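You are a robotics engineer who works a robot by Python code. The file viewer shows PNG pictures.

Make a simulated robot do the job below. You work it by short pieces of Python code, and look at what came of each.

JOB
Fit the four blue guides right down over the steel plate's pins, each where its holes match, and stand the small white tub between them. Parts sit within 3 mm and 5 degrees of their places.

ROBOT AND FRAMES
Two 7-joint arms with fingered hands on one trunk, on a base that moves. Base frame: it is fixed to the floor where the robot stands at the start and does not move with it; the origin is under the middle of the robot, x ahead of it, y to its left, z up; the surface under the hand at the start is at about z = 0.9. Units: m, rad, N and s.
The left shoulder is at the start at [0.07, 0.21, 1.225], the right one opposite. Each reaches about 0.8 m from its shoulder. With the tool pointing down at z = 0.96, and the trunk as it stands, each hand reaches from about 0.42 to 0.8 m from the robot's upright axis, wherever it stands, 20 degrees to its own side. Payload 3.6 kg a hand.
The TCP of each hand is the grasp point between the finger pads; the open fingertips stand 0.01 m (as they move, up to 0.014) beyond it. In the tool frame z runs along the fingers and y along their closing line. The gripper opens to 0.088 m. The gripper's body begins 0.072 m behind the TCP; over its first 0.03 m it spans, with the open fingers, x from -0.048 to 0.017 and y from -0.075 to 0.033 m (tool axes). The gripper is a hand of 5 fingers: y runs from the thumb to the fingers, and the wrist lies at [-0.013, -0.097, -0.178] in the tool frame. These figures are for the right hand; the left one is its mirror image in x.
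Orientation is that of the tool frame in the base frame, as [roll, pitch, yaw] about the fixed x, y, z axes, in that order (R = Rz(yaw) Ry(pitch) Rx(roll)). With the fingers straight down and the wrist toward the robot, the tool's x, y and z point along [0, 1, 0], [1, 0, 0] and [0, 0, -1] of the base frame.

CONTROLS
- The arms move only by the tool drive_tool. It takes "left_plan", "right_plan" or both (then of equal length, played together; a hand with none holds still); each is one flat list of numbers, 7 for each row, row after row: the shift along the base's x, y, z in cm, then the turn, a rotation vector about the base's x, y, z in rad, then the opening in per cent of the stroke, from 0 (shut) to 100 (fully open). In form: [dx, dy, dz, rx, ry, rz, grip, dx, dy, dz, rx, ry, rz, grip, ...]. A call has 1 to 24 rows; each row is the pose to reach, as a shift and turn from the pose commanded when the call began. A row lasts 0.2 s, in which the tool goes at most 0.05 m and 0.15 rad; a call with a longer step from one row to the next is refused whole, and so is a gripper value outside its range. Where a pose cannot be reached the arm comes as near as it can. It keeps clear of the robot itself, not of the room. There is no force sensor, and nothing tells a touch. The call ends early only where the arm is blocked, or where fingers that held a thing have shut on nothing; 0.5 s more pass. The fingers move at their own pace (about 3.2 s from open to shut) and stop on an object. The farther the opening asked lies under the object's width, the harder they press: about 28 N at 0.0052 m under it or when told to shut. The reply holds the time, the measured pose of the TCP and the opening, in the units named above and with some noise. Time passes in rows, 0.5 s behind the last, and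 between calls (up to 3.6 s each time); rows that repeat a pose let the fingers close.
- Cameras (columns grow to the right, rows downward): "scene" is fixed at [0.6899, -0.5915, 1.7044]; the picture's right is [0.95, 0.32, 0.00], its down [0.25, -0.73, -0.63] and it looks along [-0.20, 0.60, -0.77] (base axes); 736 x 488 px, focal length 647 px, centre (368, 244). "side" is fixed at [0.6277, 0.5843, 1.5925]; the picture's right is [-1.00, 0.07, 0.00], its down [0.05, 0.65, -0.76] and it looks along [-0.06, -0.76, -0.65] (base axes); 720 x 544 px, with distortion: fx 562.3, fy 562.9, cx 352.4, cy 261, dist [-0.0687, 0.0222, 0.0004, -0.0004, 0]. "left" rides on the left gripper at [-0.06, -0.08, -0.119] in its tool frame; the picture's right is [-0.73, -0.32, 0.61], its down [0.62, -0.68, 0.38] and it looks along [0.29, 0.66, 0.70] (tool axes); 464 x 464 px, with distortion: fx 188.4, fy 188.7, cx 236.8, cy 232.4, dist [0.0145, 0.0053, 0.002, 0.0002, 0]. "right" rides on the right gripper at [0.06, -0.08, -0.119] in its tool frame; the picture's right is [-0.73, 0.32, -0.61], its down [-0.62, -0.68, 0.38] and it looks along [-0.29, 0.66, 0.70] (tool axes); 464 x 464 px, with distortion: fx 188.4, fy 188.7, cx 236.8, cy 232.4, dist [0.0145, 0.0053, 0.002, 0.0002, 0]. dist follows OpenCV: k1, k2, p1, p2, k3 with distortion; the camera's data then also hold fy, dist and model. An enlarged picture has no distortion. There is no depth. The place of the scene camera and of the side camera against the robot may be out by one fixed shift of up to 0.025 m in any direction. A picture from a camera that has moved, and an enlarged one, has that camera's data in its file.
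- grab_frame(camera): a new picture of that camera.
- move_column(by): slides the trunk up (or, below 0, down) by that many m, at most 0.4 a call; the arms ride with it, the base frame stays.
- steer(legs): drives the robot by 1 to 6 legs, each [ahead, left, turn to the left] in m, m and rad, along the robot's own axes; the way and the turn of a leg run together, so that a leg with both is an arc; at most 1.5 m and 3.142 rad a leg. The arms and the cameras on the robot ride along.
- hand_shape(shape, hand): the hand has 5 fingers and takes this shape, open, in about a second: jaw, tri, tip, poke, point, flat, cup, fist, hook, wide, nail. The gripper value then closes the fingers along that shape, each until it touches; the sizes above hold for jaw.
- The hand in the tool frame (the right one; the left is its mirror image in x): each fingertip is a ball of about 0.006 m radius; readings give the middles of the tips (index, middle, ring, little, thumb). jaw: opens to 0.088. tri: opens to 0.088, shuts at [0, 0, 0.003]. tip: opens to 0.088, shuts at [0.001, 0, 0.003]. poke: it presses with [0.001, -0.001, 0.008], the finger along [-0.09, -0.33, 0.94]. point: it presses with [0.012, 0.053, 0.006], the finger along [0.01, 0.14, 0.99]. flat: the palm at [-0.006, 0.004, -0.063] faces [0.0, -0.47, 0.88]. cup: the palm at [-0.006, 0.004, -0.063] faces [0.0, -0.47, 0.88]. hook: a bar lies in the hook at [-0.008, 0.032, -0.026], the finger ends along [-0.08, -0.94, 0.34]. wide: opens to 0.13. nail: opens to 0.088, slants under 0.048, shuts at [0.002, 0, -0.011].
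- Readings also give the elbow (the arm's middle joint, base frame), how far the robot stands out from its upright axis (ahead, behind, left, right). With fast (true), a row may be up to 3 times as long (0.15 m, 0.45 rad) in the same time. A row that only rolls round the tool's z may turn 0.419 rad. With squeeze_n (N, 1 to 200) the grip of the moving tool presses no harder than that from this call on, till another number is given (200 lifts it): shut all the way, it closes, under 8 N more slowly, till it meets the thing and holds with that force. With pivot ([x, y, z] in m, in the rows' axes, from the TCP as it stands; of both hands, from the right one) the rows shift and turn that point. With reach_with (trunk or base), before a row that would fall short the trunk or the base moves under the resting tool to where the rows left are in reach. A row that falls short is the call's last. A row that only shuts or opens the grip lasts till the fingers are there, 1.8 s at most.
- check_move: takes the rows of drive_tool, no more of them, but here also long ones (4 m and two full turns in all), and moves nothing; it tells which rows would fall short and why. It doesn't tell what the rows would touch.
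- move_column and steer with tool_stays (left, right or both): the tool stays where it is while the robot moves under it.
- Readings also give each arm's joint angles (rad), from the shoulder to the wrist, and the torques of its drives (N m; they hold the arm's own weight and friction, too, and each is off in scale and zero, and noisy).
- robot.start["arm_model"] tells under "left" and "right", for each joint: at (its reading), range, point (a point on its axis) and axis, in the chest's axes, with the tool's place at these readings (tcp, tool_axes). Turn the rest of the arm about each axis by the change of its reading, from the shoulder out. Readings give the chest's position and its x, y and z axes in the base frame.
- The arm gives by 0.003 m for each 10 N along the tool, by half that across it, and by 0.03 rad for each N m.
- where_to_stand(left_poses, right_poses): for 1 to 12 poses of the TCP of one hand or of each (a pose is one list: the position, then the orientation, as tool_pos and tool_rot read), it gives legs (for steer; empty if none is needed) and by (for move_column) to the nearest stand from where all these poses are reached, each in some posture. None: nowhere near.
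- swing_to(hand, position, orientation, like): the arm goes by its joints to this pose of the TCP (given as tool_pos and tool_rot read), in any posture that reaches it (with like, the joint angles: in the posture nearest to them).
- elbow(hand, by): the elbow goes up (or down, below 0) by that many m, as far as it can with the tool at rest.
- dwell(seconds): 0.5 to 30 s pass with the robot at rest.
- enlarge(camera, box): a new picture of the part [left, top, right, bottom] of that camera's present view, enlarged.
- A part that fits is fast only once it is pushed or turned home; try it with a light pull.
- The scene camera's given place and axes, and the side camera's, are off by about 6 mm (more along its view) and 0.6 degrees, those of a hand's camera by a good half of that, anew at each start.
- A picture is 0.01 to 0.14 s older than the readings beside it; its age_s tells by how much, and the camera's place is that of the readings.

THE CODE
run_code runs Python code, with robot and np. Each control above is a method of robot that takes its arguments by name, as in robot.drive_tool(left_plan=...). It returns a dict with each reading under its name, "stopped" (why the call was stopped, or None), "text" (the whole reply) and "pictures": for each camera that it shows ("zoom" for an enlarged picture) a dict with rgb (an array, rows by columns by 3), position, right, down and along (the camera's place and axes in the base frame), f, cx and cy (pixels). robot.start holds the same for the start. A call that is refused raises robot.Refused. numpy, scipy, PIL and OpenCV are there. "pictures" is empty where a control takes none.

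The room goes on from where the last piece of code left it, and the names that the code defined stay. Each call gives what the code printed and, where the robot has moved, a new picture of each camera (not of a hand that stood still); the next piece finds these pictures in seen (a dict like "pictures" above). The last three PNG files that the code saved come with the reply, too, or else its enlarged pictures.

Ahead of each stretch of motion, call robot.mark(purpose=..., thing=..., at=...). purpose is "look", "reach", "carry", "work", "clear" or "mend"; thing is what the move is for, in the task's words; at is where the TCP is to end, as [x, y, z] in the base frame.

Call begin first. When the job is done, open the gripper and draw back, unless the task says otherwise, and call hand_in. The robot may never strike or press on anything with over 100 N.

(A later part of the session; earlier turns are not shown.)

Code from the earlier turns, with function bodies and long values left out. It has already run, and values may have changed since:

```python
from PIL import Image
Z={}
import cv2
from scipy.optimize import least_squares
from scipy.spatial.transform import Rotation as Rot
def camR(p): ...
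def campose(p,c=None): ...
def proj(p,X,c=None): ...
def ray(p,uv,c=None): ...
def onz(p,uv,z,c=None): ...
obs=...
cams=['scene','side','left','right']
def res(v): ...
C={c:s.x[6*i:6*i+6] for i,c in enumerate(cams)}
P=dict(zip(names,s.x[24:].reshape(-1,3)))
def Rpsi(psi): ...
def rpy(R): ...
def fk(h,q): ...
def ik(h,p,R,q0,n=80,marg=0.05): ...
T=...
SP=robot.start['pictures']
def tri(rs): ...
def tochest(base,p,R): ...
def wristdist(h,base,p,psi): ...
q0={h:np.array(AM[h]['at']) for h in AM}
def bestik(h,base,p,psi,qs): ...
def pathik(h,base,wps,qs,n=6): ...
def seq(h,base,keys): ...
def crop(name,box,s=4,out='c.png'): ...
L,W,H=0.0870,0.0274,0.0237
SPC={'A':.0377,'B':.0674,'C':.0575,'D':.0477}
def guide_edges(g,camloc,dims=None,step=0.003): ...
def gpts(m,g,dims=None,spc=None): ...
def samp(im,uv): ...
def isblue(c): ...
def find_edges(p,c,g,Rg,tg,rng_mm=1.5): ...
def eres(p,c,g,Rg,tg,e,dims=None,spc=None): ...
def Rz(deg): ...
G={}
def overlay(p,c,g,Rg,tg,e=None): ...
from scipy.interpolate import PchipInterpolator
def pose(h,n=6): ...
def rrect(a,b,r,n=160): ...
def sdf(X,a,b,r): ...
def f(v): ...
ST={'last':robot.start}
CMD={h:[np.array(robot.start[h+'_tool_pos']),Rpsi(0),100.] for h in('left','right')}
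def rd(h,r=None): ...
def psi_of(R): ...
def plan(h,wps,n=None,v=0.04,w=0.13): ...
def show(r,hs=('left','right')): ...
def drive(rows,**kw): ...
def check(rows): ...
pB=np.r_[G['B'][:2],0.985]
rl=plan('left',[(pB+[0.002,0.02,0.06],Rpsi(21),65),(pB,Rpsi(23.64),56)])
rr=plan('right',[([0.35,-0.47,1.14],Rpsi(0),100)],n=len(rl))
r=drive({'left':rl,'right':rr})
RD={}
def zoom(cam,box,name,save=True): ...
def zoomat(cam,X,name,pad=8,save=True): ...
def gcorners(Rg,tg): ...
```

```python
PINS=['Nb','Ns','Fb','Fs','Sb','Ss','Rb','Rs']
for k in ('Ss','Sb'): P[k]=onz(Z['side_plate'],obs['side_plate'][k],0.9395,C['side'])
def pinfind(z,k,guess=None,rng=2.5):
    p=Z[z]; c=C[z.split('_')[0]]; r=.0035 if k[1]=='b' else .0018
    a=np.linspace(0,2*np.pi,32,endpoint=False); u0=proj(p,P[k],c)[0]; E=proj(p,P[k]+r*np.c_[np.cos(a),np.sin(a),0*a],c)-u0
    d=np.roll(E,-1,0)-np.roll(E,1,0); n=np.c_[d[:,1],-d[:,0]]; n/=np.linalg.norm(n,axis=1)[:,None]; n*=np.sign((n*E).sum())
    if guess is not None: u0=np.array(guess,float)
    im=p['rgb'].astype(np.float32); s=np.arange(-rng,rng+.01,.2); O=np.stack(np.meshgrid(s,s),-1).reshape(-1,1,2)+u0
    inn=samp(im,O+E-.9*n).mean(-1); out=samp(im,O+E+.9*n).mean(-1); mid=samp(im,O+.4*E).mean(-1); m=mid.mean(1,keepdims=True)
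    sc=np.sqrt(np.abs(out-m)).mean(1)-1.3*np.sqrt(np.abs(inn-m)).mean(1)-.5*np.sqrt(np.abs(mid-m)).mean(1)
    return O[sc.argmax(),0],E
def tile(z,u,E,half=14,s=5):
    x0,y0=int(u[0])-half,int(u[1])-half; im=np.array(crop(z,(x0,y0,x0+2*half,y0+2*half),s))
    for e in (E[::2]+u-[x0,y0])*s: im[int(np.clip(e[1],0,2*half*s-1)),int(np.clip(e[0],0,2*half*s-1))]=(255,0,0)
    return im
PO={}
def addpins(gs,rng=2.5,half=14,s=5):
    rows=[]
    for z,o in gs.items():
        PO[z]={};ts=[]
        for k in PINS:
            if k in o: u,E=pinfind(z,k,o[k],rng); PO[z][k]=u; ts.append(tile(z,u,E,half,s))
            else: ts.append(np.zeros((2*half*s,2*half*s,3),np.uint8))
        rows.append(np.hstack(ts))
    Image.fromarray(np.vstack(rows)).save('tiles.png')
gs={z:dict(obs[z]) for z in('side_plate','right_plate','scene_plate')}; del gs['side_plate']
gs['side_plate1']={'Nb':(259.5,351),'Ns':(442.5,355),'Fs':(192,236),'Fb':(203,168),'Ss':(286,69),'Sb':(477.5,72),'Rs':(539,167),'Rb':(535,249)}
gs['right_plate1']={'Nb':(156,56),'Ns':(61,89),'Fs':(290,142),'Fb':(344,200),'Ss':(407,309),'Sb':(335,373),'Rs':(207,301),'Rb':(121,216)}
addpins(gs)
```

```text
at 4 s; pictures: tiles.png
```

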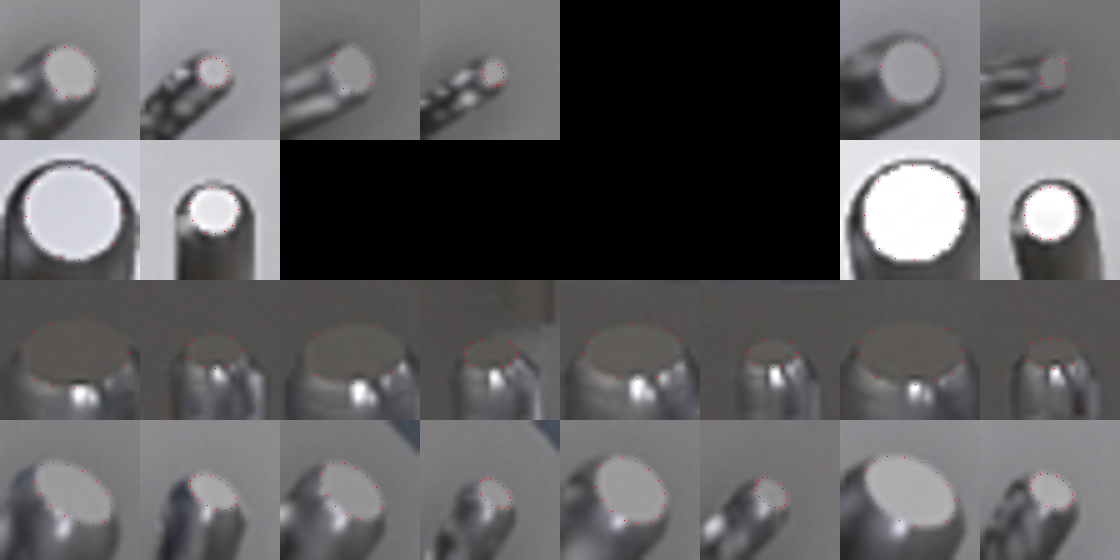

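```python
V={'c_'+c:C[c].copy() for c in cams}; PR={'c_'+c:(np.zeros(6),np.array([.015]*3+[.007]*3 if c in('scene','side') else [.002]*3+[.004]*3)) for c in cams}
for g in 'ABCD': V['g'+g]=np.array([G[g][0],G[g][1],np.radians(G[g][3])])
V['ztop']=np.array([.9326]); V['dims']=np.array([L,W,H]); V['spc']=np.array([SPC[g] for g in 'ABCD'])
V['plate']=np.array([.596,-.334,.9395,np.radians(-6.2)]); V['pd']=np.array([.0566,.0808])
SLOT={'F':('A',(1,0),-90),'S':('B',(0,-1),180),'N':('C',(0,1),0),'R':('D',(-1,0),90)}
def RZ(a): c,s=np.cos(a),np.sin(a); return np.array([[c,-s,0],[s,c,0],[0,0,1]])
def RV(v): return cv2.Rodrigues(np.array(v,float))[0]
def slot(k,V=V,pk='plate'):
    g,d,a=SLOT[k]; pl=V[pk]; return RZ(pl[3]+np.radians(a)),pl[:3]+RZ(pl[3])@np.r_[V['pd']*d,0]
def pinpos(k,V=V,pk='plate'):
    R,t=slot(k[0],V,pk); return t+R[:,0]*V['spc']['ABCD'.index(SLOT[k[0]][0])]*(.5 if k[1]=='b' else -.5)
def nkey(z,h):
    k='n_%s_%s'%(h,RD.get(z,robot.start)['time'])
    if k not in V: V[k]=np.zeros(6); PR[k]=(np.zeros(6),np.array([.0003]*3+[.001]*3))
    return k
def toolpose(z,h,V=V):
    p,R=rd(h,RD.get(z,robot.start)); n=V[nkey(z,h)]; return RV(n[3:])@R,p+n[:3]
def camof(z,V=V):
    c=z.split('_')[0]; p=Z[z]; R,t=campose(p,V['c_'+c])
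    if c in('left','right'):
        p0=np.array(RD.get(z,robot.start)[c+'_tool_pos']); n=V[nkey(z,c)]; dR=RV(n[3:]); R=dR@R; t=p0+n[:3]+dR@(t-p0)
    if '_s' not in p: p['_s']=cv2.GaussianBlur(p['rgb'].astype(np.float32),(0,0),0.8)
    q=dict(p); q.update(position=t,right=R[:,0],down=R[:,1],along=R[:,2]); return q
def gpose(z,g,key,V=V):
    v=V[key]
    if key[0]=='g': return RZ(v[2]),np.r_[v[:2],V['ztop']]
    if key[0]=='w': return RV(v[3:])@R0[key],v[:3]
    R,t=toolpose(z,key.split('_')[1],V); return R@RV(v[3:])@R0[key],t+R@v[:3]
R0={}; GO={}; PK={}
def addg(z,g,key=None,rng_mm=1.5):
    key=key or 'g'+g; GO[(z,g,key)]=find_edges(camof(z),None,g,*gpose(z,g,key),rng_mm=rng_mm)
def allres(V,detail=False):
    out={}
    for (z,g,key),e in GO.items():
        r=eres(camof(z,V),None,g,*gpose(z,g,key,V),e,V['dims'],V['spc']['ABCD'.index(g)])
        out[(z,g)]=r/e['pxmm'] if detail else r/np.hypot(.4,.2*e['pxmm'])*.5
    for z,o in PO.items():
        p=camof(z,V); X=np.array([pinpos(k,V,PK.get(z,'plate')) for k in o]); r=(proj(p,X)-np.array(list(o.values()))).ravel()
        pxmm=p['f']/((X.mean(0)-p['position'])@p['along'])/1000
        out[(z,'pins')]=r/pxmm if detail else r/np.hypot(.4,.06*pxmm)
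    if detail: return out
    return np.concatenate(list(out.values()))
def solve(keys=None,verbose=True,only=None):
    global L,W,H
    allres(V); keys=keys or list(V); ix=np.cumsum([0]+[len(V[k]) for k in keys])
    def un(x): U=dict(V); U.update({k:x[ix[i]:ix[i+1]] for i,k in enumerate(keys)}); return U
    def f(x):
        U=un(x); r=allres(U); r=np.sign(r)*np.sqrt(np.log1p(r*r/1.5)*1.5)
        return np.concatenate([r]+[(U[k]-PR[k][0])/PR[k][1] for k in keys if k in PR])
    s=least_squares(f,np.concatenate([V[k] for k in keys]),x_scale='jac',max_nfev=25); V.update(un(s.x))
    sd=np.sqrt(np.diag(np.linalg.pinv(s.jac.T@s.jac))); SD.update({k:sd[ix[i]:ix[i+1]] for i,k in enumerate(keys)})
    L,W,H=V['dims']; SPC.update(zip('ABCD',V['spc'])); C.update({c:V['c_'+c] for c in cams}); P.update({k:pinpos(k) for k in PINS})
    if verbose:
        print({k[0]+':'+k[1]:(len(r),round(float(np.median(np.abs(r))),2)) for k,r in allres(V,True).items() if only is None or k[0].endswith(only)})
SD={}
views=[('side_A','A'),('scene_A','A'),('left_A','A'),('right_A','A'),('side_B','B'),('scene_B','B'),('right_B','B'),('left_B','B'),('right_D','D'),('left_A1','A'),('right_A1','A'),('left_B1','B')]+[(z,g) for z in('side_CD','scene_CD','left_CD') for g in 'CD']
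import time
for rg_ in(2.5,1.0):
    t0=time.time()
    for z,g in views: addg(z,g,rng_mm=rg_)
    solve(); print(time.time()-t0)
for k in V: print(k,V[k],SD[k])
Image.fromarray(overlay(camof('left_B1'),None,'B',*gpose('left_B1','B','gB'),GO[('left_B1','B','gB')])).save('o1.png')
```

```text
{'side_A:A': (164, 0.08), 'scene_A:A': (157, 0.04), 'left_A:A': (157, 0.08), 'right_A:A': (157, 0.06), 'side_B:B': (158, 0.08), 'scene_B:B': (164, 0.07), 'right_B:B': (90, 0.08), 'left_B:B': (87, 0.1), 'right_D:D': (157, 0.16), 'left_A1:A': (114, 0.09), 'right_A1:A': (157, 0.12), 'left_B1:B': (87, 0.15), 'side_CD:C': (161, 0.1), 'side_CD:D': (159, 0.04), 'scene_CD:C': (164, 0.16), 'scene_CD:D': (148, 0.06), 'left_CD:C': (160, 0.08), 'left_CD:D': (162, 0.08), 'right_plate:pins': (12, 0.08), 'scene_plate:pins': (8, 0.03), 'side_plate1:pins': (16, 0.06), 'right_plate1:pins': (16, 0.05)}
1.8341524600982666
{'side_A:A': (167, 0.08), 'scene_A:A': (160, 0.04), 'left_A:A': (159, 0.07), 'right_A:A': (160, 0.08), 'side_B:B': (162, 0.08), 'scene_B:B': (167, 0.07), 'right_B:B': (92, 0.06), 'left_B:B': (88, 0.1), 'right_D:D': (160, 0.16), 'left_A1:A': (131, 0.11), 'right_A1:A': (159, 0.13), 'left_B1:B': (100, 0.11), 'side_CD:C': (165, 0.11), 'side_CD:D': (161, 0.04), 'scene_CD:C': (166, 0.17), 'scene_CD:D': (151, 0.05), 'left_CD:C': (152, 0.08), 'left_CD:D': (163, 0.11), 'right_plate:pins': (12, 0.07), 'scene_plate:pins': (8, 0.03), 'side_plate1:pins': (16, 0.05), 'right_plate1:pins': (16, 0.07)}
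1.4199731349945068
c_scene [ 0.0052 -0.0034  0.0184  0.0001 -0.0061 -0.0047] [0.0013 0.0014 0.0016 0.0007 0.0012 0.0012]
c_side [ 0.0068  0.0073 -0.0043 -0.0073  0.0011  0.0003] [0.0015 0.0014 0.0016 0.0005 0.0013 0.0011]
c_left [-0.0026  0.0006  0.0036  0.0031 -0.0019  0.0012] [0.0012 0.0011 0.0012 0.0015 0.0013 0.0013]
c_right [ 0.0011 -0.0009 -0.0006  0.0015  0.0043 -0.0053] [0.0013 0.0012 0.0013 0.0012 0.0011 0.0013]
gA [ 0.701  -0.1471 -0.1296] [0.001  0.001  0.0017]
gB [ 0.5414 -0.0293 -1.1561] [0.001  0.001  0.0017]
gC [ 0.6464  0.1739 -1.5663] [0.001  0.001  0.0018]
gD [ 0.7805  0.1638 -0.0942] [0.001  0.001  0.0019]
ztop [0.9312] [0.0015]
dims [0.0874 0.0276 0.0233] [0.0001 0.     0.0001]
spc [0.0379 0.0679 0.0579 0.0479] [0.0001 0.0001 0.0001 0.0001]
plate [ 0.599  -0.3342  0.9395 -0.1065] [0.001  0.001  0.0015 0.0016]
pd [0.0569 0.0818] [0.0001 0.0001]
n_left_0.0 [ 0.0002 -0.0001  0.0001 -0.0006 -0.0007 -0.0003] [0.0003 0.0003 0.0003 0.0009 0.0009 0.0008]
n_right_0.0 [ 0.0002  0.0003  0.0002  0.0002 -0.0004  0.0008] [0.0003 0.0003 0.0003 0.0008 0.0008 0.0008]
n_left_4.1 [-0.0002  0.0001 -0.0002  0.0003  0.0007  0.0001] [0.0003 0.0003 0.0003 0.0009 0.0009 0.0008]
n_right_4.1 [-0.0001 -0.0003 -0.0002 -0.0006  0.0003 -0.0007] [0.0003 0.0003 0.0003 0.0008 0.0008 0.0007]
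at 4 s; pictures: o1.png
```

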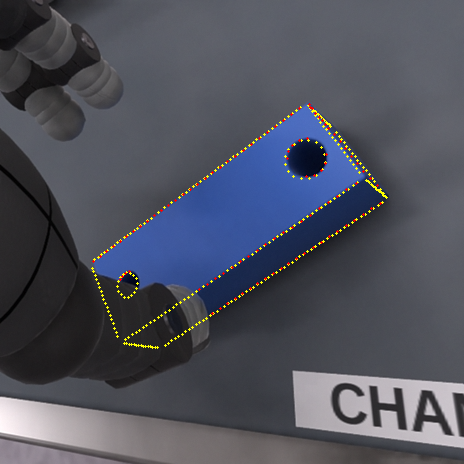

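```python
def tips(h,r=None):
    r=r or ST['last']; p,R=rd(h,r); return np.array(r[h+'_fingertips'])@R.T+p
def tipov(z,h,idx=(0,1,4)):
    p=camof(z); im=p['rgb'].copy(); X=tips(h,RD[z])[list(idx)]
    for x,u in zip(X,proj(p,X)): cv2.circle(im,(int(u[0]),int(u[1])),int(.006*p['f']/((x-p['position'])@p['along'])),(255,0,0),1)
    return im
X=tips('left')[[0,1,4]]
zoomat('scene',X,'scene_h1',save=False);zoomat('side',X,'side_h1',save=False)
for i,z in enumerate(['scene_h1','side_h1','left_B1']): Image.fromarray(tipov(z,'left')).save('o%d.png'%i)
```

```text
at 4 s; pictures: o0.png, o1.png, o2.png
```

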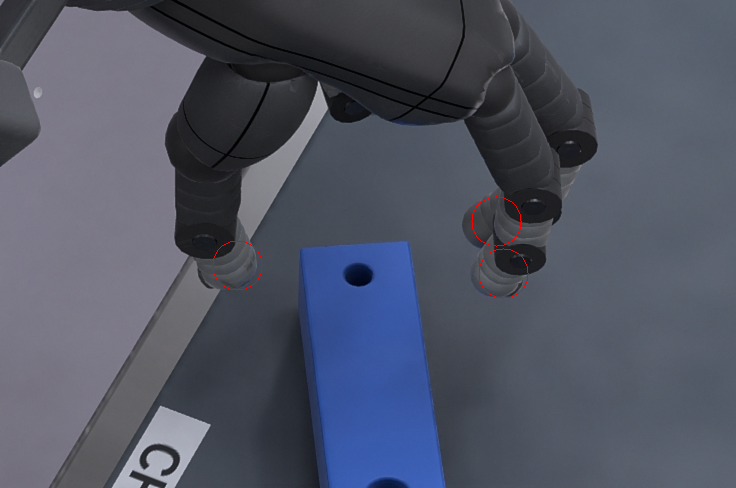

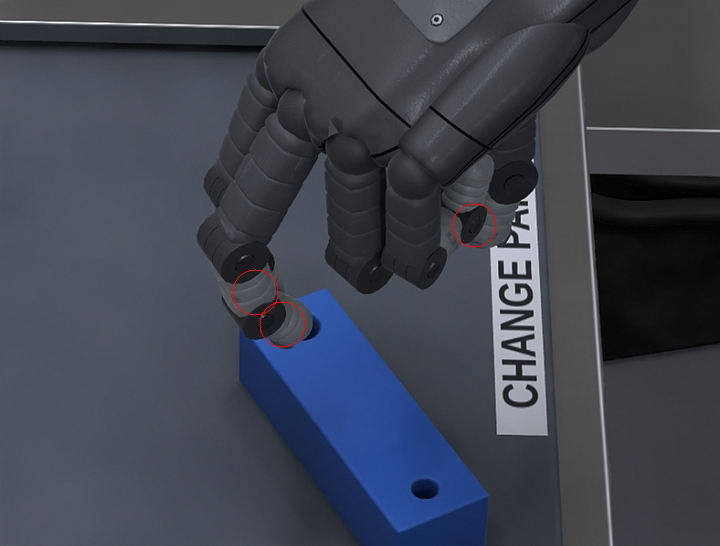

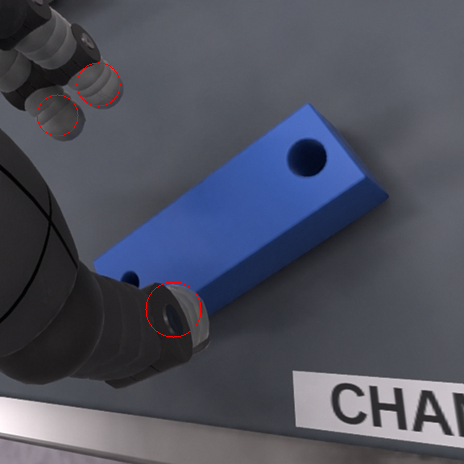

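```python
Rt,pt=toolpose('side_h1','left')
for uv,xt in(((368,293),.023),((415,290),.036)):
    t,d=ray(camof('side_h1'),uv); t=Rt.T@(t-pt); d=Rt.T@d; print('knuckle',t+d*(xt-t[0])/d[0])
psiB=np.degrees(V['gB'][2])+90
pg=np.r_[V['gB'][:2],0.9255]-[.0003,0,0]
rows=plan('left',[(pg,Rpsi(psiB),56)],v=0.022)
rows=np.vstack([rows,np.r_[rows[-1,:6],0]])
r=drive({'left':rows},squeeze_n=20); print(r['left_fingertips'])
X=gcorners(*gpose('left_B1','B','gB'))
zoomat('left',X,'left_B2');zoomat('scene',X,'scene_B2');zoomat('side',X,'side_B2');
```

```text
knuckle [ 0.023   0.0152 -0.0138]
knuckle [ 0.036   0.0096 -0.0235]
t 7.5 stopped None base [-0.0018, -0.0001, 0.004] chest [0.0022, -0.0025, 1.2251]
left [ 0.5406 -0.029   0.9253] psi 23.56 err mm [-0.5  0.3 -0.2] rot err deg [-0.04  0.08 -0.2 ] w 0.0193 
  q [1.751, -0.014, -2.189, 1.52, 1.155, -1.23, 2.124] tq [15.84, 0.28, 4.38, -1.83, -0.38, -0.31, -0.02] elbow [0.3749, 0.1837, 1.263]
["left joints allow a turn about the tool's z of: [1.222, -0.873]"]
[[-0.007, 0.015, 0.0027], [0.0068, 0.016, 0.0031], [0.0202, -0.0067, -0.051], [0.0299, -0.0057, -0.0561], [0.0003, -0.0186, 0.0026]]
at 8 s; pictures: scene, left, side, left_B2.png, scene_B2.png, side_B2.png
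```

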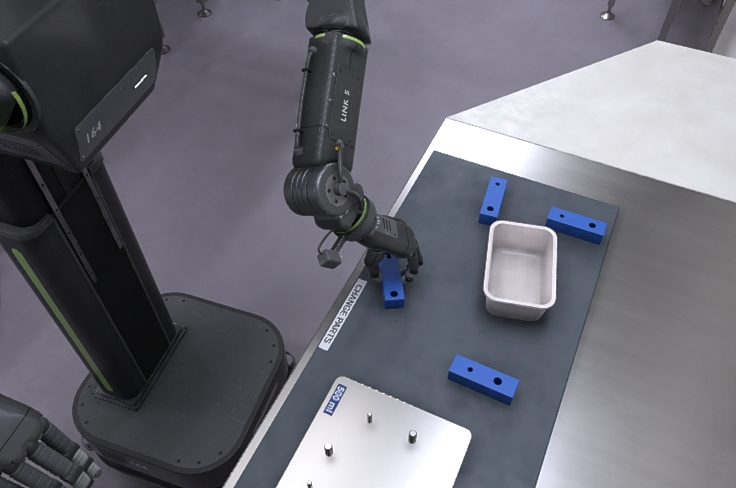

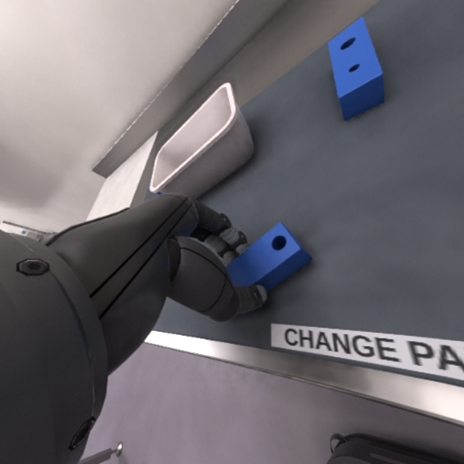

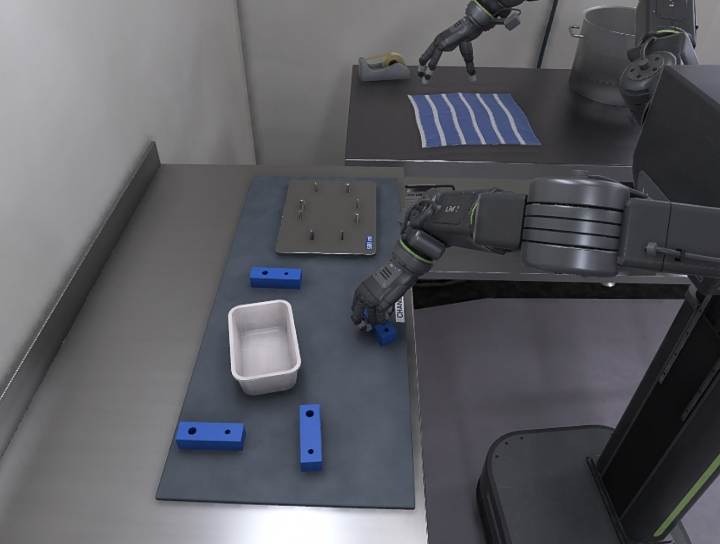

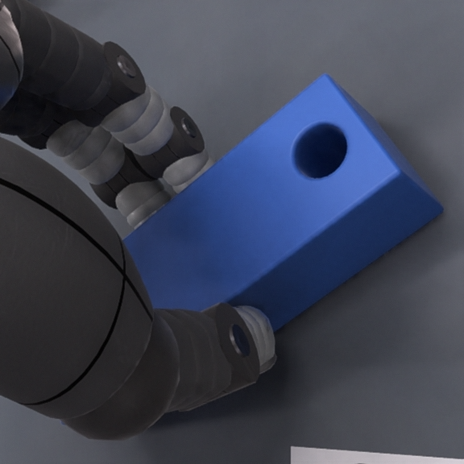

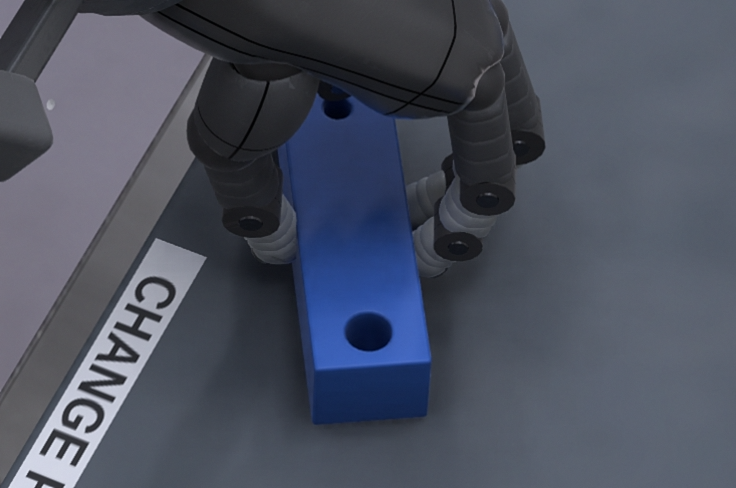

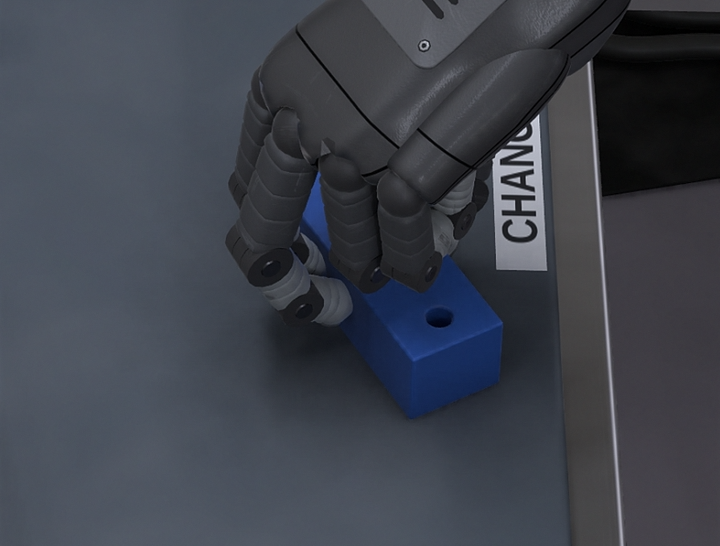

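```python
print('pot',onz(SP['side'],(600,100),0.9,C['side']),onz(SP['side'],(571,80),0.9,C['side']))
print('base front',[onz(Z['scene_base'],uv,z,C['scene']) for uv,z in [((590,235),.1),((595,245),.04)]], onz(seen['scene'],(291,362),.04,C['scene']), onz(seen['left'],(337,440),.04,C['left']),onz(seen['left'],(400,442),.1,C['left']))
T.update(S=('left',[.590,-.4155,.933],-96),R=('left',[.5424,-.328,.933],-6),D=('left',[.7805,.164,.925],-95.4))
q0['left']=np.array([1.26,-0.27,-1.52,0.94,1.5,-0.89,-0.41])
for base in [(0.15,-0.09,-0.25,1.225),(0.14,-0.08,-0.33,1.225),(0.14,-0.05,-0.4,1.225),(0.14,-0.03,-0.45,1.225)]:
    rel=abs(base[2]+.127); print(base,'gap',.468-(base[0]*.992-base[1]*.127)-(.16*(np.cos(rel)+np.sin(rel))+.1)); seq('left',base,['S','D','R'])
```

```text
pot [-0.2069 -0.8656  0.9   ] [-0.175  -1.0097  0.9   ]
base front [array([0.1951, 0.1803, 0.1   ]), array([0.1893, 0.1967, 0.04  ])] [0.1802 0.2177 0.04  ] [0.1796 0.2034 0.04  ] [0.2334 0.0031 0.1   ]
(0.15, -0.09, -0.25, 1.225) gap 0.029348380454478573
  S [ 1.24 -0.13 -1.44  1.01  1.43 -0.92 -0.38] err 0.0001 elbow [ 0.53 -0.04  1.13]
  D [ 1.26  0.94 -1.45  0.85  2.18 -1.36 -1.66] err 0.0003 elbow [0.51 0.27 1.17]
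  R [ 1.69 -0.21 -2.05  1.62  1.06 -1.36  2.14] err 0.0 elbow [ 0.53 -0.06  1.25]
(0.14, -0.08, -0.33, 1.225) gap 0.02998803319143284
  S [ 1.24 -0.05 -1.43  1.04  1.42 -0.92 -0.35] err 0.0001 elbow [ 0.53 -0.04  1.13]
  D [ 1.2   1.04 -1.37  0.89  2.16 -1.36 -1.64] err 0.0003 elbow [0.51 0.28 1.17]
  R [ 1.7  -0.14 -2.06  1.63  1.07 -1.36  2.16] err 0.0 elbow [ 0.53 -0.06  1.25]
(0.14, -0.05, -0.4, 1.225) gap 0.025555934233483013
  S [ 1.25 -0.06 -1.41  0.96  1.41 -0.91 -0.35] err 0.0001 elbow [ 0.53 -0.04  1.13]
  D [ 1.11  1.14 -1.28  1.04  2.14 -1.3  -1.55] err 0.0002 elbow [0.52 0.31 1.17]
  R [ 1.69 -0.14 -2.07  1.56  1.1  -1.36  2.15] err 0.0002 elbow [ 0.53 -0.06  1.25]
(0.14, -0.03, -0.45, 1.225) gap 0.022797952750350348
  S [ 1.25 -0.06 -1.4   0.92  1.41 -0.91 -0.35] err 0.0003 elbow [ 0.53 -0.04  1.13]
  D [ 1.02  1.21 -1.19  1.12  2.12 -1.26 -1.5 ] err 0.0001 elbow [0.52 0.33 1.16]
  R [ 1.69 -0.14 -2.07  1.52  1.13 -1.36  2.15] err 0.0001 elbow [ 0.53 -0.06  1.25]
at 8 s; pictures: none, as the robot has not moved
```

```python
robot.mark(purpose='carry',thing='blue guide with the widest hole spacing',at=[0.590,-0.416,0.933])
p0=CMD['left'][0]
rows=plan('left',[(p0+[0,0,.04],CMD['left'][1],0),([.548,-.10,1.02],Rpsi(-30),0)])
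r=drive({'left':rows})
def steer_to(x,y,th):
    b=ST['last']['robot x, y, heading']; d=RZ(b[2])[:2,:2].T@np.array([x-b[0],y-b[1]]); a=th-b[2]
    M=np.array([[np.sin(a),-(1-np.cos(a))],[1-np.cos(a),np.sin(a)]])/a; u=np.linalg.solve(M,d)
    r=robot.steer(legs=[[float(u[0]),float(u[1]),float(a)]]); ST['last']=r
    for h in CMD: CMD[h]=[*rd(h,r),CMD[h][2]]
    show(r); return r
if not r['stopped'] and r['left_gripper_width']>0.015:
    r=steer_to(0.135,-0.055,-0.38)
```

```text
t 10.0 stopped None base [-0.0018, -0.0001, 0.004] chest [0.0023, -0.0024, 1.2252]
left [ 0.5469 -0.0998  1.0208] psi -30.01 err mm [-1.1  0.2  0.8] rot err deg [-0.07 -0.   -0.01] w 0.0193 
  q [1.834, 0.122, -1.981, 1.545, 1.237, -0.829, 1.131] tq [15.58, 0.73, 5.52, -1.83, -0.36, 0.21, -0.03] elbow [0.3694, 0.2194, 1.2943]
["left joints allow a turn about the tool's z of: [1.571, -1.222]"]
t 12.0 stopped None base [0.1406, -0.0599, -0.385] chest [0.1403, -0.0593, 1.2254]
left [ 0.6085 -0.3539  1.0195] psi -51.78 err mm [0. 0. 0.] rot err deg [0. 0. 0.] w 0.0193 
  q [1.833, 0.122, -1.981, 1.545, 1.237, -0.827, 1.131] tq [16.6, 0.68, 5.3, -1.82, -0.32, 0.11, -0.02] elbow [0.5637, 0.0124, 1.2932]
right [ 0.2889 -0.6218  1.139 ] psi -21.93 err mm [0. 0. 0.] rot err deg [0. 0. 0.] w 0.088 
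  q [0.878, 2.185, -0.862, 2.142, 1.888, -0.817, 0.099] tq [0.94, 4.84, 5.41, -1.62, 0.14, 0.67, 0.03] elbow [-0.076, -0.479, 1.3415]
at 12 s; pictures: scene, right, left, side
```

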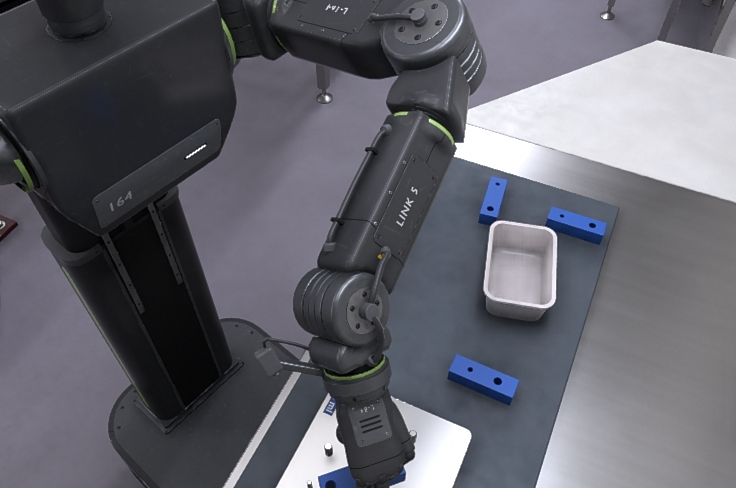

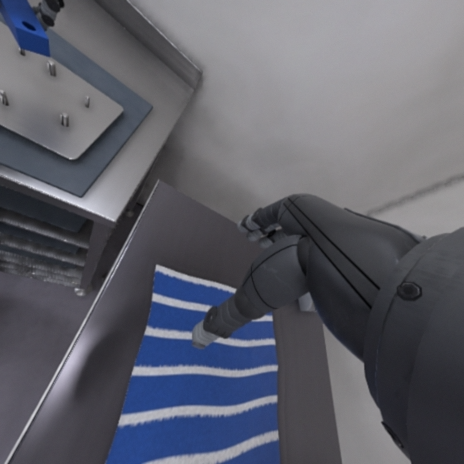

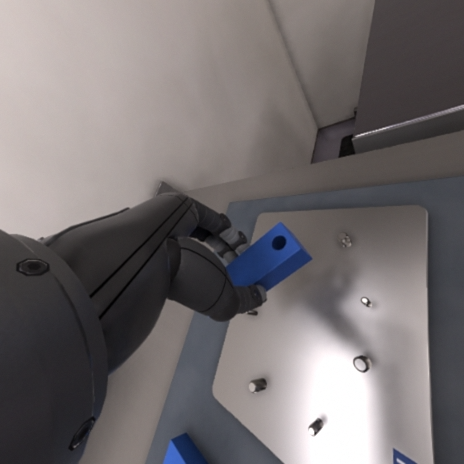

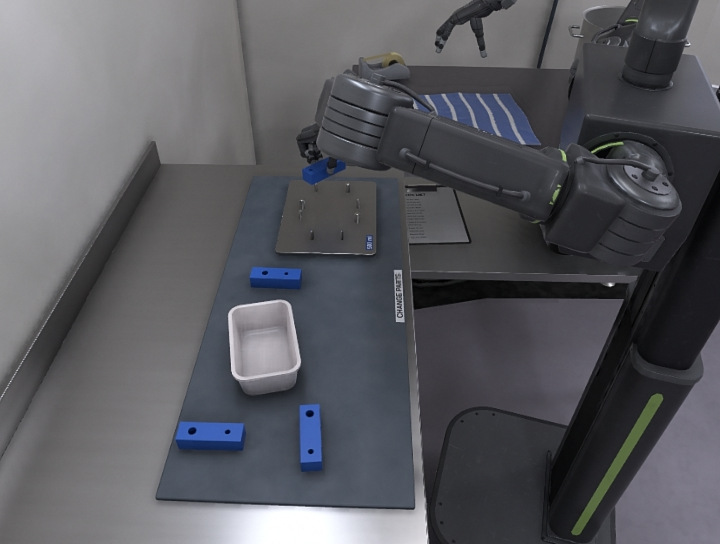

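```python
STANDS=[(11.,'s2',np.array([.14,-.06,0]))]
V['s2']=np.zeros(3); PR['s2']=(np.zeros(3),np.array([.003,.003,.005]))
def corr(z,h,V):
    r=RD.get(z,robot.start); p0=np.array(r[h+'_tool_pos']); n=V[nkey(z,h)]; dR=RV(n[3:]); dt=p0+n[:3]-dR@p0
    ss=[s for s in STANDS if r['time']>s[0]]
    if ss:
        _,k,c=ss[-1]; Rs=RZ(V[k][2]); dR=Rs@dR; dt=Rs@(dt-c)+c+np.r_[V[k][:2],0]
    return dR,dt
def toolpose(z,h,V=V):
    p,R=rd(h,RD.get(z,robot.start)); dR,dt=corr(z,h,V); return dR@R,dR@p+dt
def camof(z,V=V):
    c=z.split('_')[0]; p=Z[z]; R,t=campose(p,V['c_'+c])
    if c in('left','right'): dR,dt=corr(z,c,V); R=dR@R; t=dR@t+dt
    if '_s' not in p: p['_s']=cv2.GaussianBlur(p['rgb'].astype(np.float32),(0,0),0.8)
    q=dict(p); q.update(position=t,right=R[:,0],down=R[:,1],along=R[:,2]); return q
def newheld(key,g,z,Rg,tg):
    Rt,pt=toolpose(z,key.split('_')[1]); R0[key]=Rt.T@Rg; V[key]=np.r_[Rt.T@(tg-pt),0,0,0]; PR[key]=(V[key].copy(),np.array([.005]*3+[.1]*3))
def fitg(zs,g,key,keys=None,rs=(4,2,1)):
    for rg_ in rs:
        for z in zs: addg(z,g,key,rg_)
        solve(keys or [key],verbose=False)
def ang(R): return np.degrees(Rot.from_matrix(R).as_euler('xyz')).round(2)
newheld('h_left_B2','B','left_B2',*gpose('left_B2','B','gB'))
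fitg(['left_B2','scene_B2','side_B2'],'B','h_left_B2')
solve(only='2'); Rg,tg=gpose('left_B2','B','h_left_B2'); print(V['h_left_B2'],tg,ang(Rg))
RD['left_B3']=ST['last']; Rg,tg=gpose('left_B3','B','h_left_B2'); X=gcorners(Rg,tg)
zs=[c+'_B3' for c in cams]
for z in zs: zoomat(z.split('_')[0],X,z,save=False)
newheld('h_left_B3','B','left_B3',Rg,tg)
zoomat('left',[P[k] for k in('Nb','Ns','Rb')],'left_pa3',pad=14,save=False);zoomat('left',[P[k] for k in('Sb','Rs')],'left_pb3',pad=14,save=False)
zoomat('right',[P[k] for k in('Sb','Ss','Rs','Fb')],'right_p3',save=False); zoomat('side',[P[k] for k in PINS],'side_p3',save=False)
def mosaic(ims,name):
    ims=[cv2.resize(i,(int(i.shape[1]*464/i.shape[0]),464),interpolation=cv2.INTER_AREA) for i in ims]
    if len(ims)>2:
        a=np.hstack(ims[:2]);b=np.hstack(ims[2:]);w=max(a.shape[1],b.shape[1]); m=np.vstack([np.pad(x,((0,0),(0,w-x.shape[1]),(0,0))) for x in(a,b)])
    else: m=np.hstack(ims)
    Image.fromarray(m).save(name)
mosaic([overlay(camof(z),None,'B',Rg,tg) for z in zs],'m.png')
addpins({'left_pa3':dict.fromkeys(['Nb','Ns','Rb']),'left_pb3':dict.fromkeys(['Sb','Rs']),'right_p3':dict.fromkeys(['Sb','Ss','Fb']),'side_p3':dict.fromkeys(PINS)},rng=7,half=24,s=3)
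```

```text
{'left_B2:B': (87, 0.12), 'scene_B2:B': (129, 0.11), 'side_B2:B': (78, 0.11)}
[ 0.0003 -0.0042 -0.0058  0.0064  0.0046 -0.0071] [ 0.5368 -0.0309  0.9312] [ -0.38   0.28 -65.84]
at 12 s; pictures: m.png, tiles.png
```

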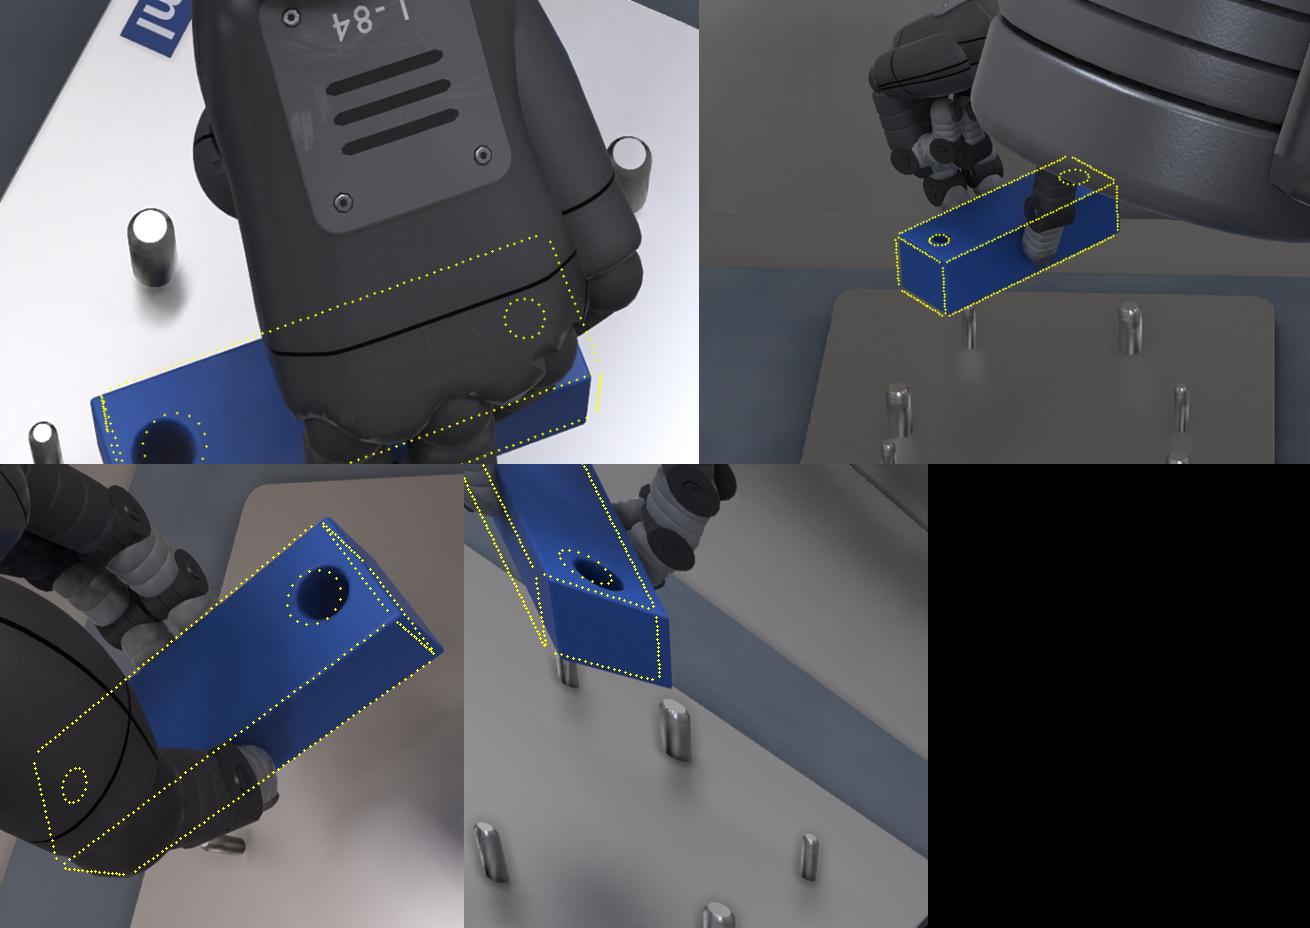

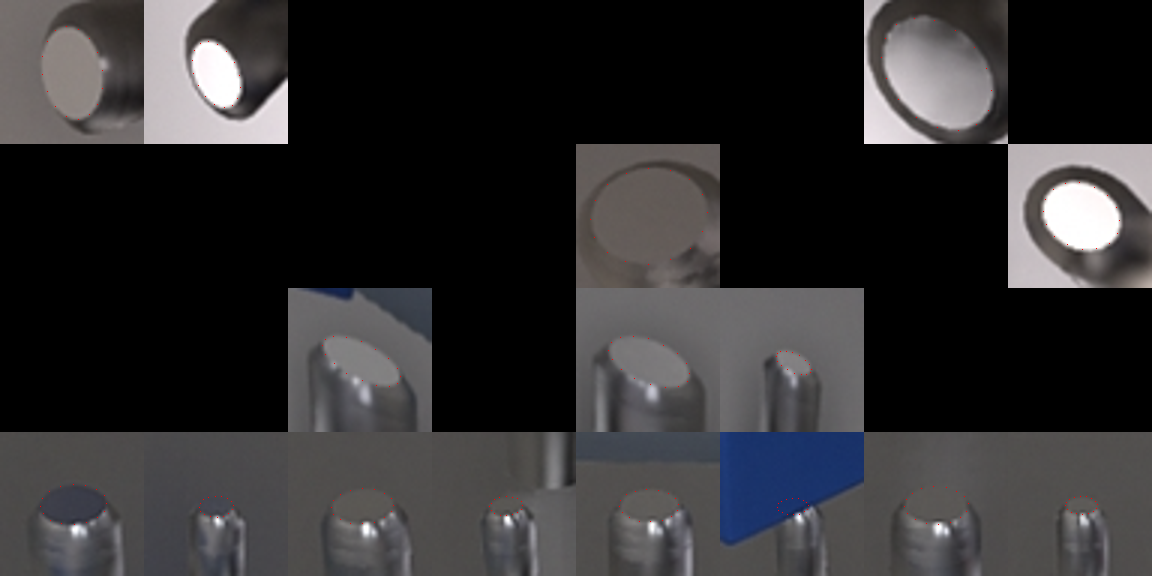

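```python
PO['side_p3'].pop('Ss'); PO['side_p3'].pop('Ns')
solve(only='3')
fitg(zs,'B','h_left_B3'); solve(verbose=False)
for z in zs: addg(z,'B','h_left_B3',1.0)
solve()
for k in V: print(k,V[k],SD[k])
Rg,tg=gpose('left_B3','B','h_left_B3'); print(tg,ang(Rg))
mosaic([overlay(camof(z),None,'B',Rg,tg) for z in zs],'m.png')
```

```text
{'left_pa3:pins': (6, 0.03), 'left_pb3:pins': (4, 0.03), 'right_p3:pins': (6, 0.04), 'side_p3:pins': (12, 0.05)}
{'side_A:A': (167, 0.08), 'scene_A:A': (160, 0.04), 'left_A:A': (159, 0.07), 'right_A:A': (160, 0.08), 'side_B:B': (162, 0.07), 'scene_B:B': (167, 0.08), 'right_B:B': (92, 0.06), 'left_B:B': (88, 0.1), 'right_D:D': (160, 0.16), 'left_A1:A': (131, 0.11), 'right_A1:A': (159, 0.13), 'left_B1:B': (100, 0.08), 'side_CD:C': (165, 0.12), 'side_CD:D': (161, 0.04), 'scene_CD:C': (166, 0.15), 'scene_CD:D': (151, 0.05), 'left_CD:C': (152, 0.06), 'left_CD:D': (163, 0.11), 'left_B2:B': (87, 0.11), 'scene_B2:B': (129, 0.11), 'side_B2:B': (78, 0.11), 'scene_B3:B': (50, 0.12), 'side_B3:B': (117, 0.11), 'left_B3:B': (83, 0.09), 'right_B3:B': (101, 0.05), 'right_plate:pins': (12, 0.06), 'scene_plate:pins': (8, 0.03), 'side_plate1:pins': (16, 0.06), 'right_plate1:pins': (16, 0.06), 'left_pa3:pins': (6, 0.04), 'left_pb3:pins': (4, 0.02), 'right_p3:pins': (6, 0.05), 'side_p3:pins': (12, 0.06)}
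c_scene [ 0.0056 -0.0047  0.0193  0.     -0.0062 -0.0042] [0.001  0.0011 0.0014 0.0006 0.001  0.0011]
c_side [ 0.0067  0.0084 -0.0053 -0.0073  0.0016  0.0006] [0.0012 0.0012 0.0013 0.0005 0.0012 0.001 ]
c_left [-0.0037  0.0007  0.0039  0.0022 -0.0019  0.0022] [0.001  0.0008 0.001  0.0013 0.0011 0.0012]
c_right [-0.0004 -0.0015 -0.0012  0.0017  0.0043 -0.0053] [0.001  0.0009 0.0011 0.0011 0.001  0.0012]
gA [ 0.7008 -0.1456 -0.1296] [0.0006 0.0006 0.0016]
gB [ 0.5412 -0.0277 -1.1564] [0.0006 0.0006 0.0016]
gC [ 0.6463  0.1754 -1.5669] [0.0007 0.0007 0.0017]
gD [ 0.7804  0.1653 -0.0947] [0.0007 0.0007 0.0018]
ztop [0.9311] [0.0013]
dims [0.0874 0.0276 0.0233] [0.0001 0.     0.0001]
spc [0.0379 0.0679 0.0579 0.048 ] [0.0001 0.0001 0.0001 0.0001]
plate [ 0.5987 -0.3327  0.9394 -0.1068] [0.0007 0.0007 0.0013 0.0015]
pd [0.0569 0.0818] [0.0001 0.0001]
n_left_0.0 [ 0.      0.0002 -0.0001 -0.0009 -0.0006 -0.0005] [0.0003 0.0003 0.0002 0.0008 0.0009 0.0007]
n_right_0.0 [ 0.0002  0.0003  0.0003  0.0001 -0.0005  0.0003] [0.0003 0.0002 0.0003 0.0007 0.0008 0.0007]
n_left_4.1 [-0.0003  0.0005 -0.0003  0.0007  0.0008  0.0005] [0.0002 0.0002 0.0002 0.0009 0.0009 0.0007]
n_right_4.1 [-0.0001 -0.0004 -0.0002 -0.0006  0.0002 -0.0011] [0.0003 0.0003 0.0003 0.0008 0.0008 0.0007]
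s2 [-0.0012  0.0012 -0.0003] [0.001  0.0009 0.0012]
n_left_7.5 [ 0.0002 -0.0005 -0.      0.0001  0.0002 -0.0002] [0.0002 0.0002 0.0003 0.001  0.001  0.001 ]
h_left_B2 [ 0.0015 -0.0032 -0.0059  0.0069  0.0044 -0.0067] [0.0007 0.0006 0.0014 0.0036 0.0034 0.0022]
n_left_12.0 [ 0.     -0.0002  0.0004 -0.0001  0.0001  0.    ] [0.0003 0.0003 0.0002 0.0009 0.0009 0.0009]
h_left_B3 [-0.0001 -0.0031 -0.0051 -0.0075 -0.0059  0.0021] [0.0007 0.0006 0.0013 0.0035 0.0024 0.0024]
n_right_12.0 [-0.0001  0.0002 -0.0001  0.0001  0.0001  0.0009] [0.0003 0.0003 0.0003 0.0008 0.0008 0.0008]
[ 0.6052 -0.3507  1.025 ] [   0.07   -0.08 -141.31]
at 12 s; pictures: m.png
```

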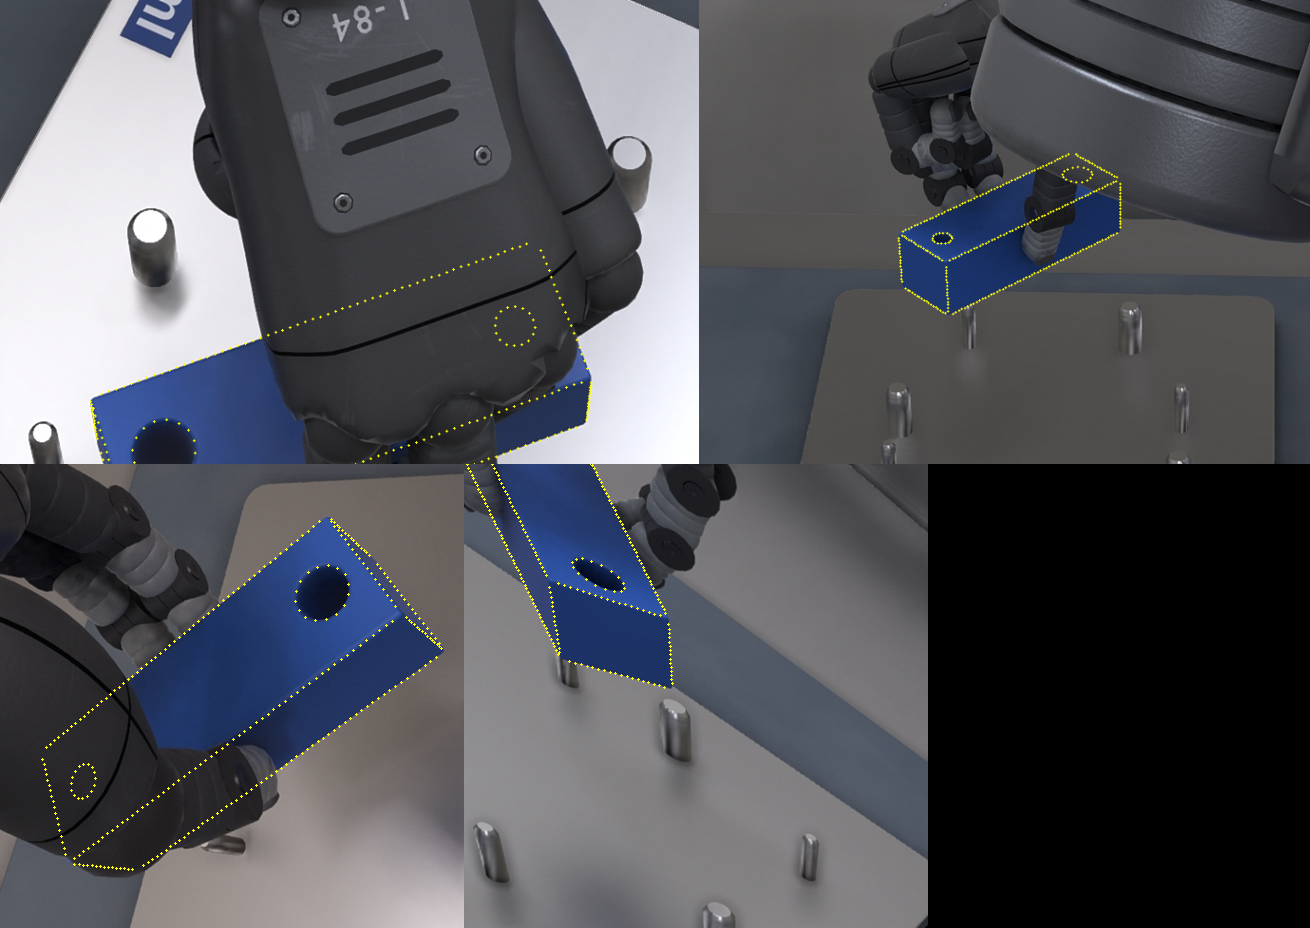

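```python
for k,uv,r_ in(('Nb',(262,413.5),.005),('Rb',(536,309),.005),('Sb',(478,130),.005)):
    t,d=ray(camof('side_plate1'),uv); print(k,t+d*(P[k][1]+r_-t[1])/d[1])
def target(h,Rg,tg,k,dz):
    Rs,ts=slot(k); dR=Rs@Rg.T; p,R,_=CMD[h]; return ts+[0,0,H+dz]+dR@(p-tg), dR@R
def holes_err(g,Rg,tg,k):
    Rs,ts=slot(k)
    for s,n in((.5,'b'),(-.5,'s')): print(' bottom of hole',n,'minus pin top, mm',((tg+Rg@[s*SPC[g],0,-H]-P[k+n])*1000).round(2))
    print(' rot deg',ang(Rs.T@Rg))
p,R=target('left',Rg,tg,'S',.005)
rows=plan('left',[(p+[0.001,.003,.018],Rz(2)@R,0),(p,R,0)],v=.02)
print(len(rows)); check({'left':rows})
r=drive({'left':rows})
def measure(g,h,tag,prev,cs,pins={}):
    z0='%s_%s%s'%(h,g,tag); RD[z0]=ST['last']; Rg,tg=gpose(z0,g,prev); X=gcorners(Rg,tg); zs=['%s_%s%s'%(c,g,tag) for c in cs]; key='h_'+z0
    for z in zs: zoomat(z.split('_')[0],X,z,save=False)
    newheld(key,g,z0,Rg,tg); gs={}
    for n,ks in pins.items():
        z=n+'_p'+str(tag) if '_' not in n else n+str(tag); zoomat(n.split('_')[0],[P[k] for k in ks],z,pad=14,save=False); gs[z]=dict.fromkeys(ks)
    if gs: addpins(gs,rng=7,half=24,s=3)
    nk=[nkey(z,z.split('_')[0]) for z in zs+list(gs) if z.split('_')[0] in('left','right')]
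    fitg(zs,g,key,keys=list({key,*nk})); solve(list({key,*nk}),only=str(tag))
    Rg,tg=gpose(z0,g,key); print(key,V[key],tg); mosaic([overlay(camof(z),None,g,Rg,tg) for z in zs],'m.png'); return Rg,tg
```

```text
Nb [ 0.6363 -0.2494  0.9184]
Rb [ 0.5446 -0.2977  0.9187]
Sb [ 0.5565 -0.4054  0.9183]
9
every row is in reach
left fingertips at the last pose, as now bent (base frame): [[0.58, -0.432, 0.96], [0.594, -0.434, 0.96], [0.611, -0.416, 1.018], [0.621, -0.416, 1.022], [0.591, -0.398, 0.961]]
t 14.3 stopped None base [0.1406, -0.0598, -0.385] chest [0.139, -0.0592, 1.225]
left [ 0.5896 -0.4176  0.963 ] psi -96.53 err mm [-0.5  1.   0.9] rot err deg [-0.06  0.09  0.06] w 0.0193 
  q [1.44, -0.038, -1.655, 1.011, 1.7, -0.81, -0.333] tq [16.87, -1.15, 5.32, 0.25, 0.13, 0.47, 0.03] elbow [0.5448, -0.0348, 1.1836]
["left joints allow a turn about the tool's z of: [0.524, -1.745]"]
at 14 s; pictures: scene, left, side
```

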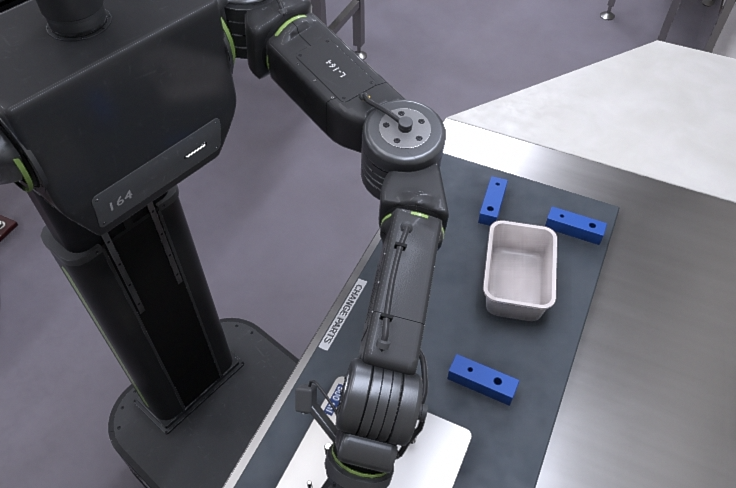

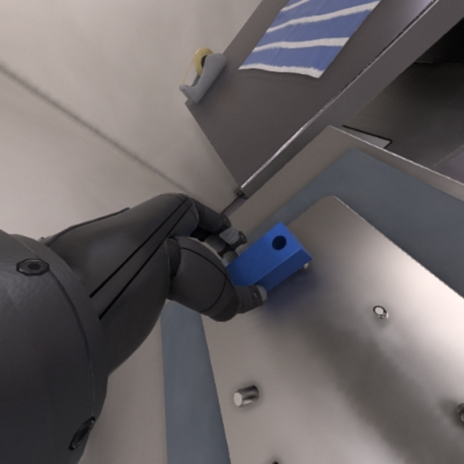

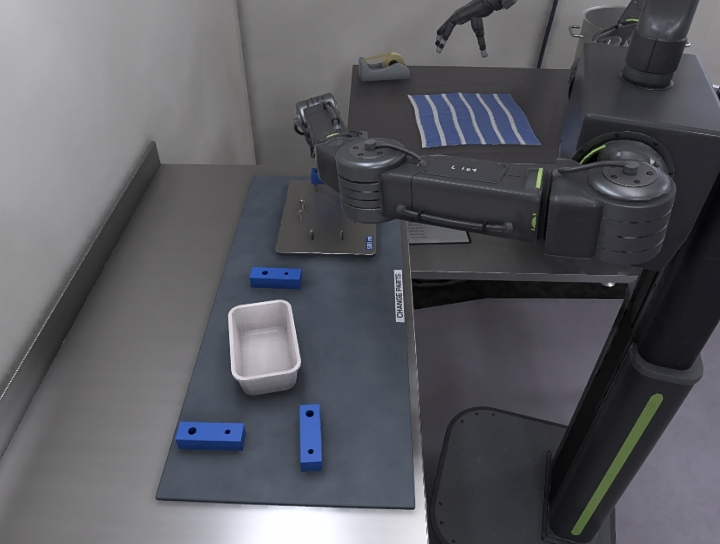

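```python
Rg,tg=measure('B','left',4,'h_left_B3',['left','right','side'],{'left_pa':['Fb'],'left_pb':['Rs'],'right':['Sb','Ss','Rs']})
holes_err('B',Rg,tg,'S')
```

```text
{'left_B4:B': (93, 0.1), 'right_B4:B': (128, 0.1), 'side_B4:B': (50, 0.29), 'left_pa4:pins': (2, 0.87), 'left_pb4:pins': (2, 2.56), 'right_p4:pins': (6, 1.19)}
h_left_B4 [ 0.0008 -0.0032 -0.0044 -0.0017  0.0065  0.0017] [ 0.5881 -0.4137  0.9679]
 bottom of hole b minus pin top, mm [-1.75  0.26  5.08]
 bottom of hole s minus pin top, mm [-1.76  0.2   5.45]
 rot deg [ 0.15  0.31 -0.05]
at 14 s; pictures: tiles.png, m.png
```

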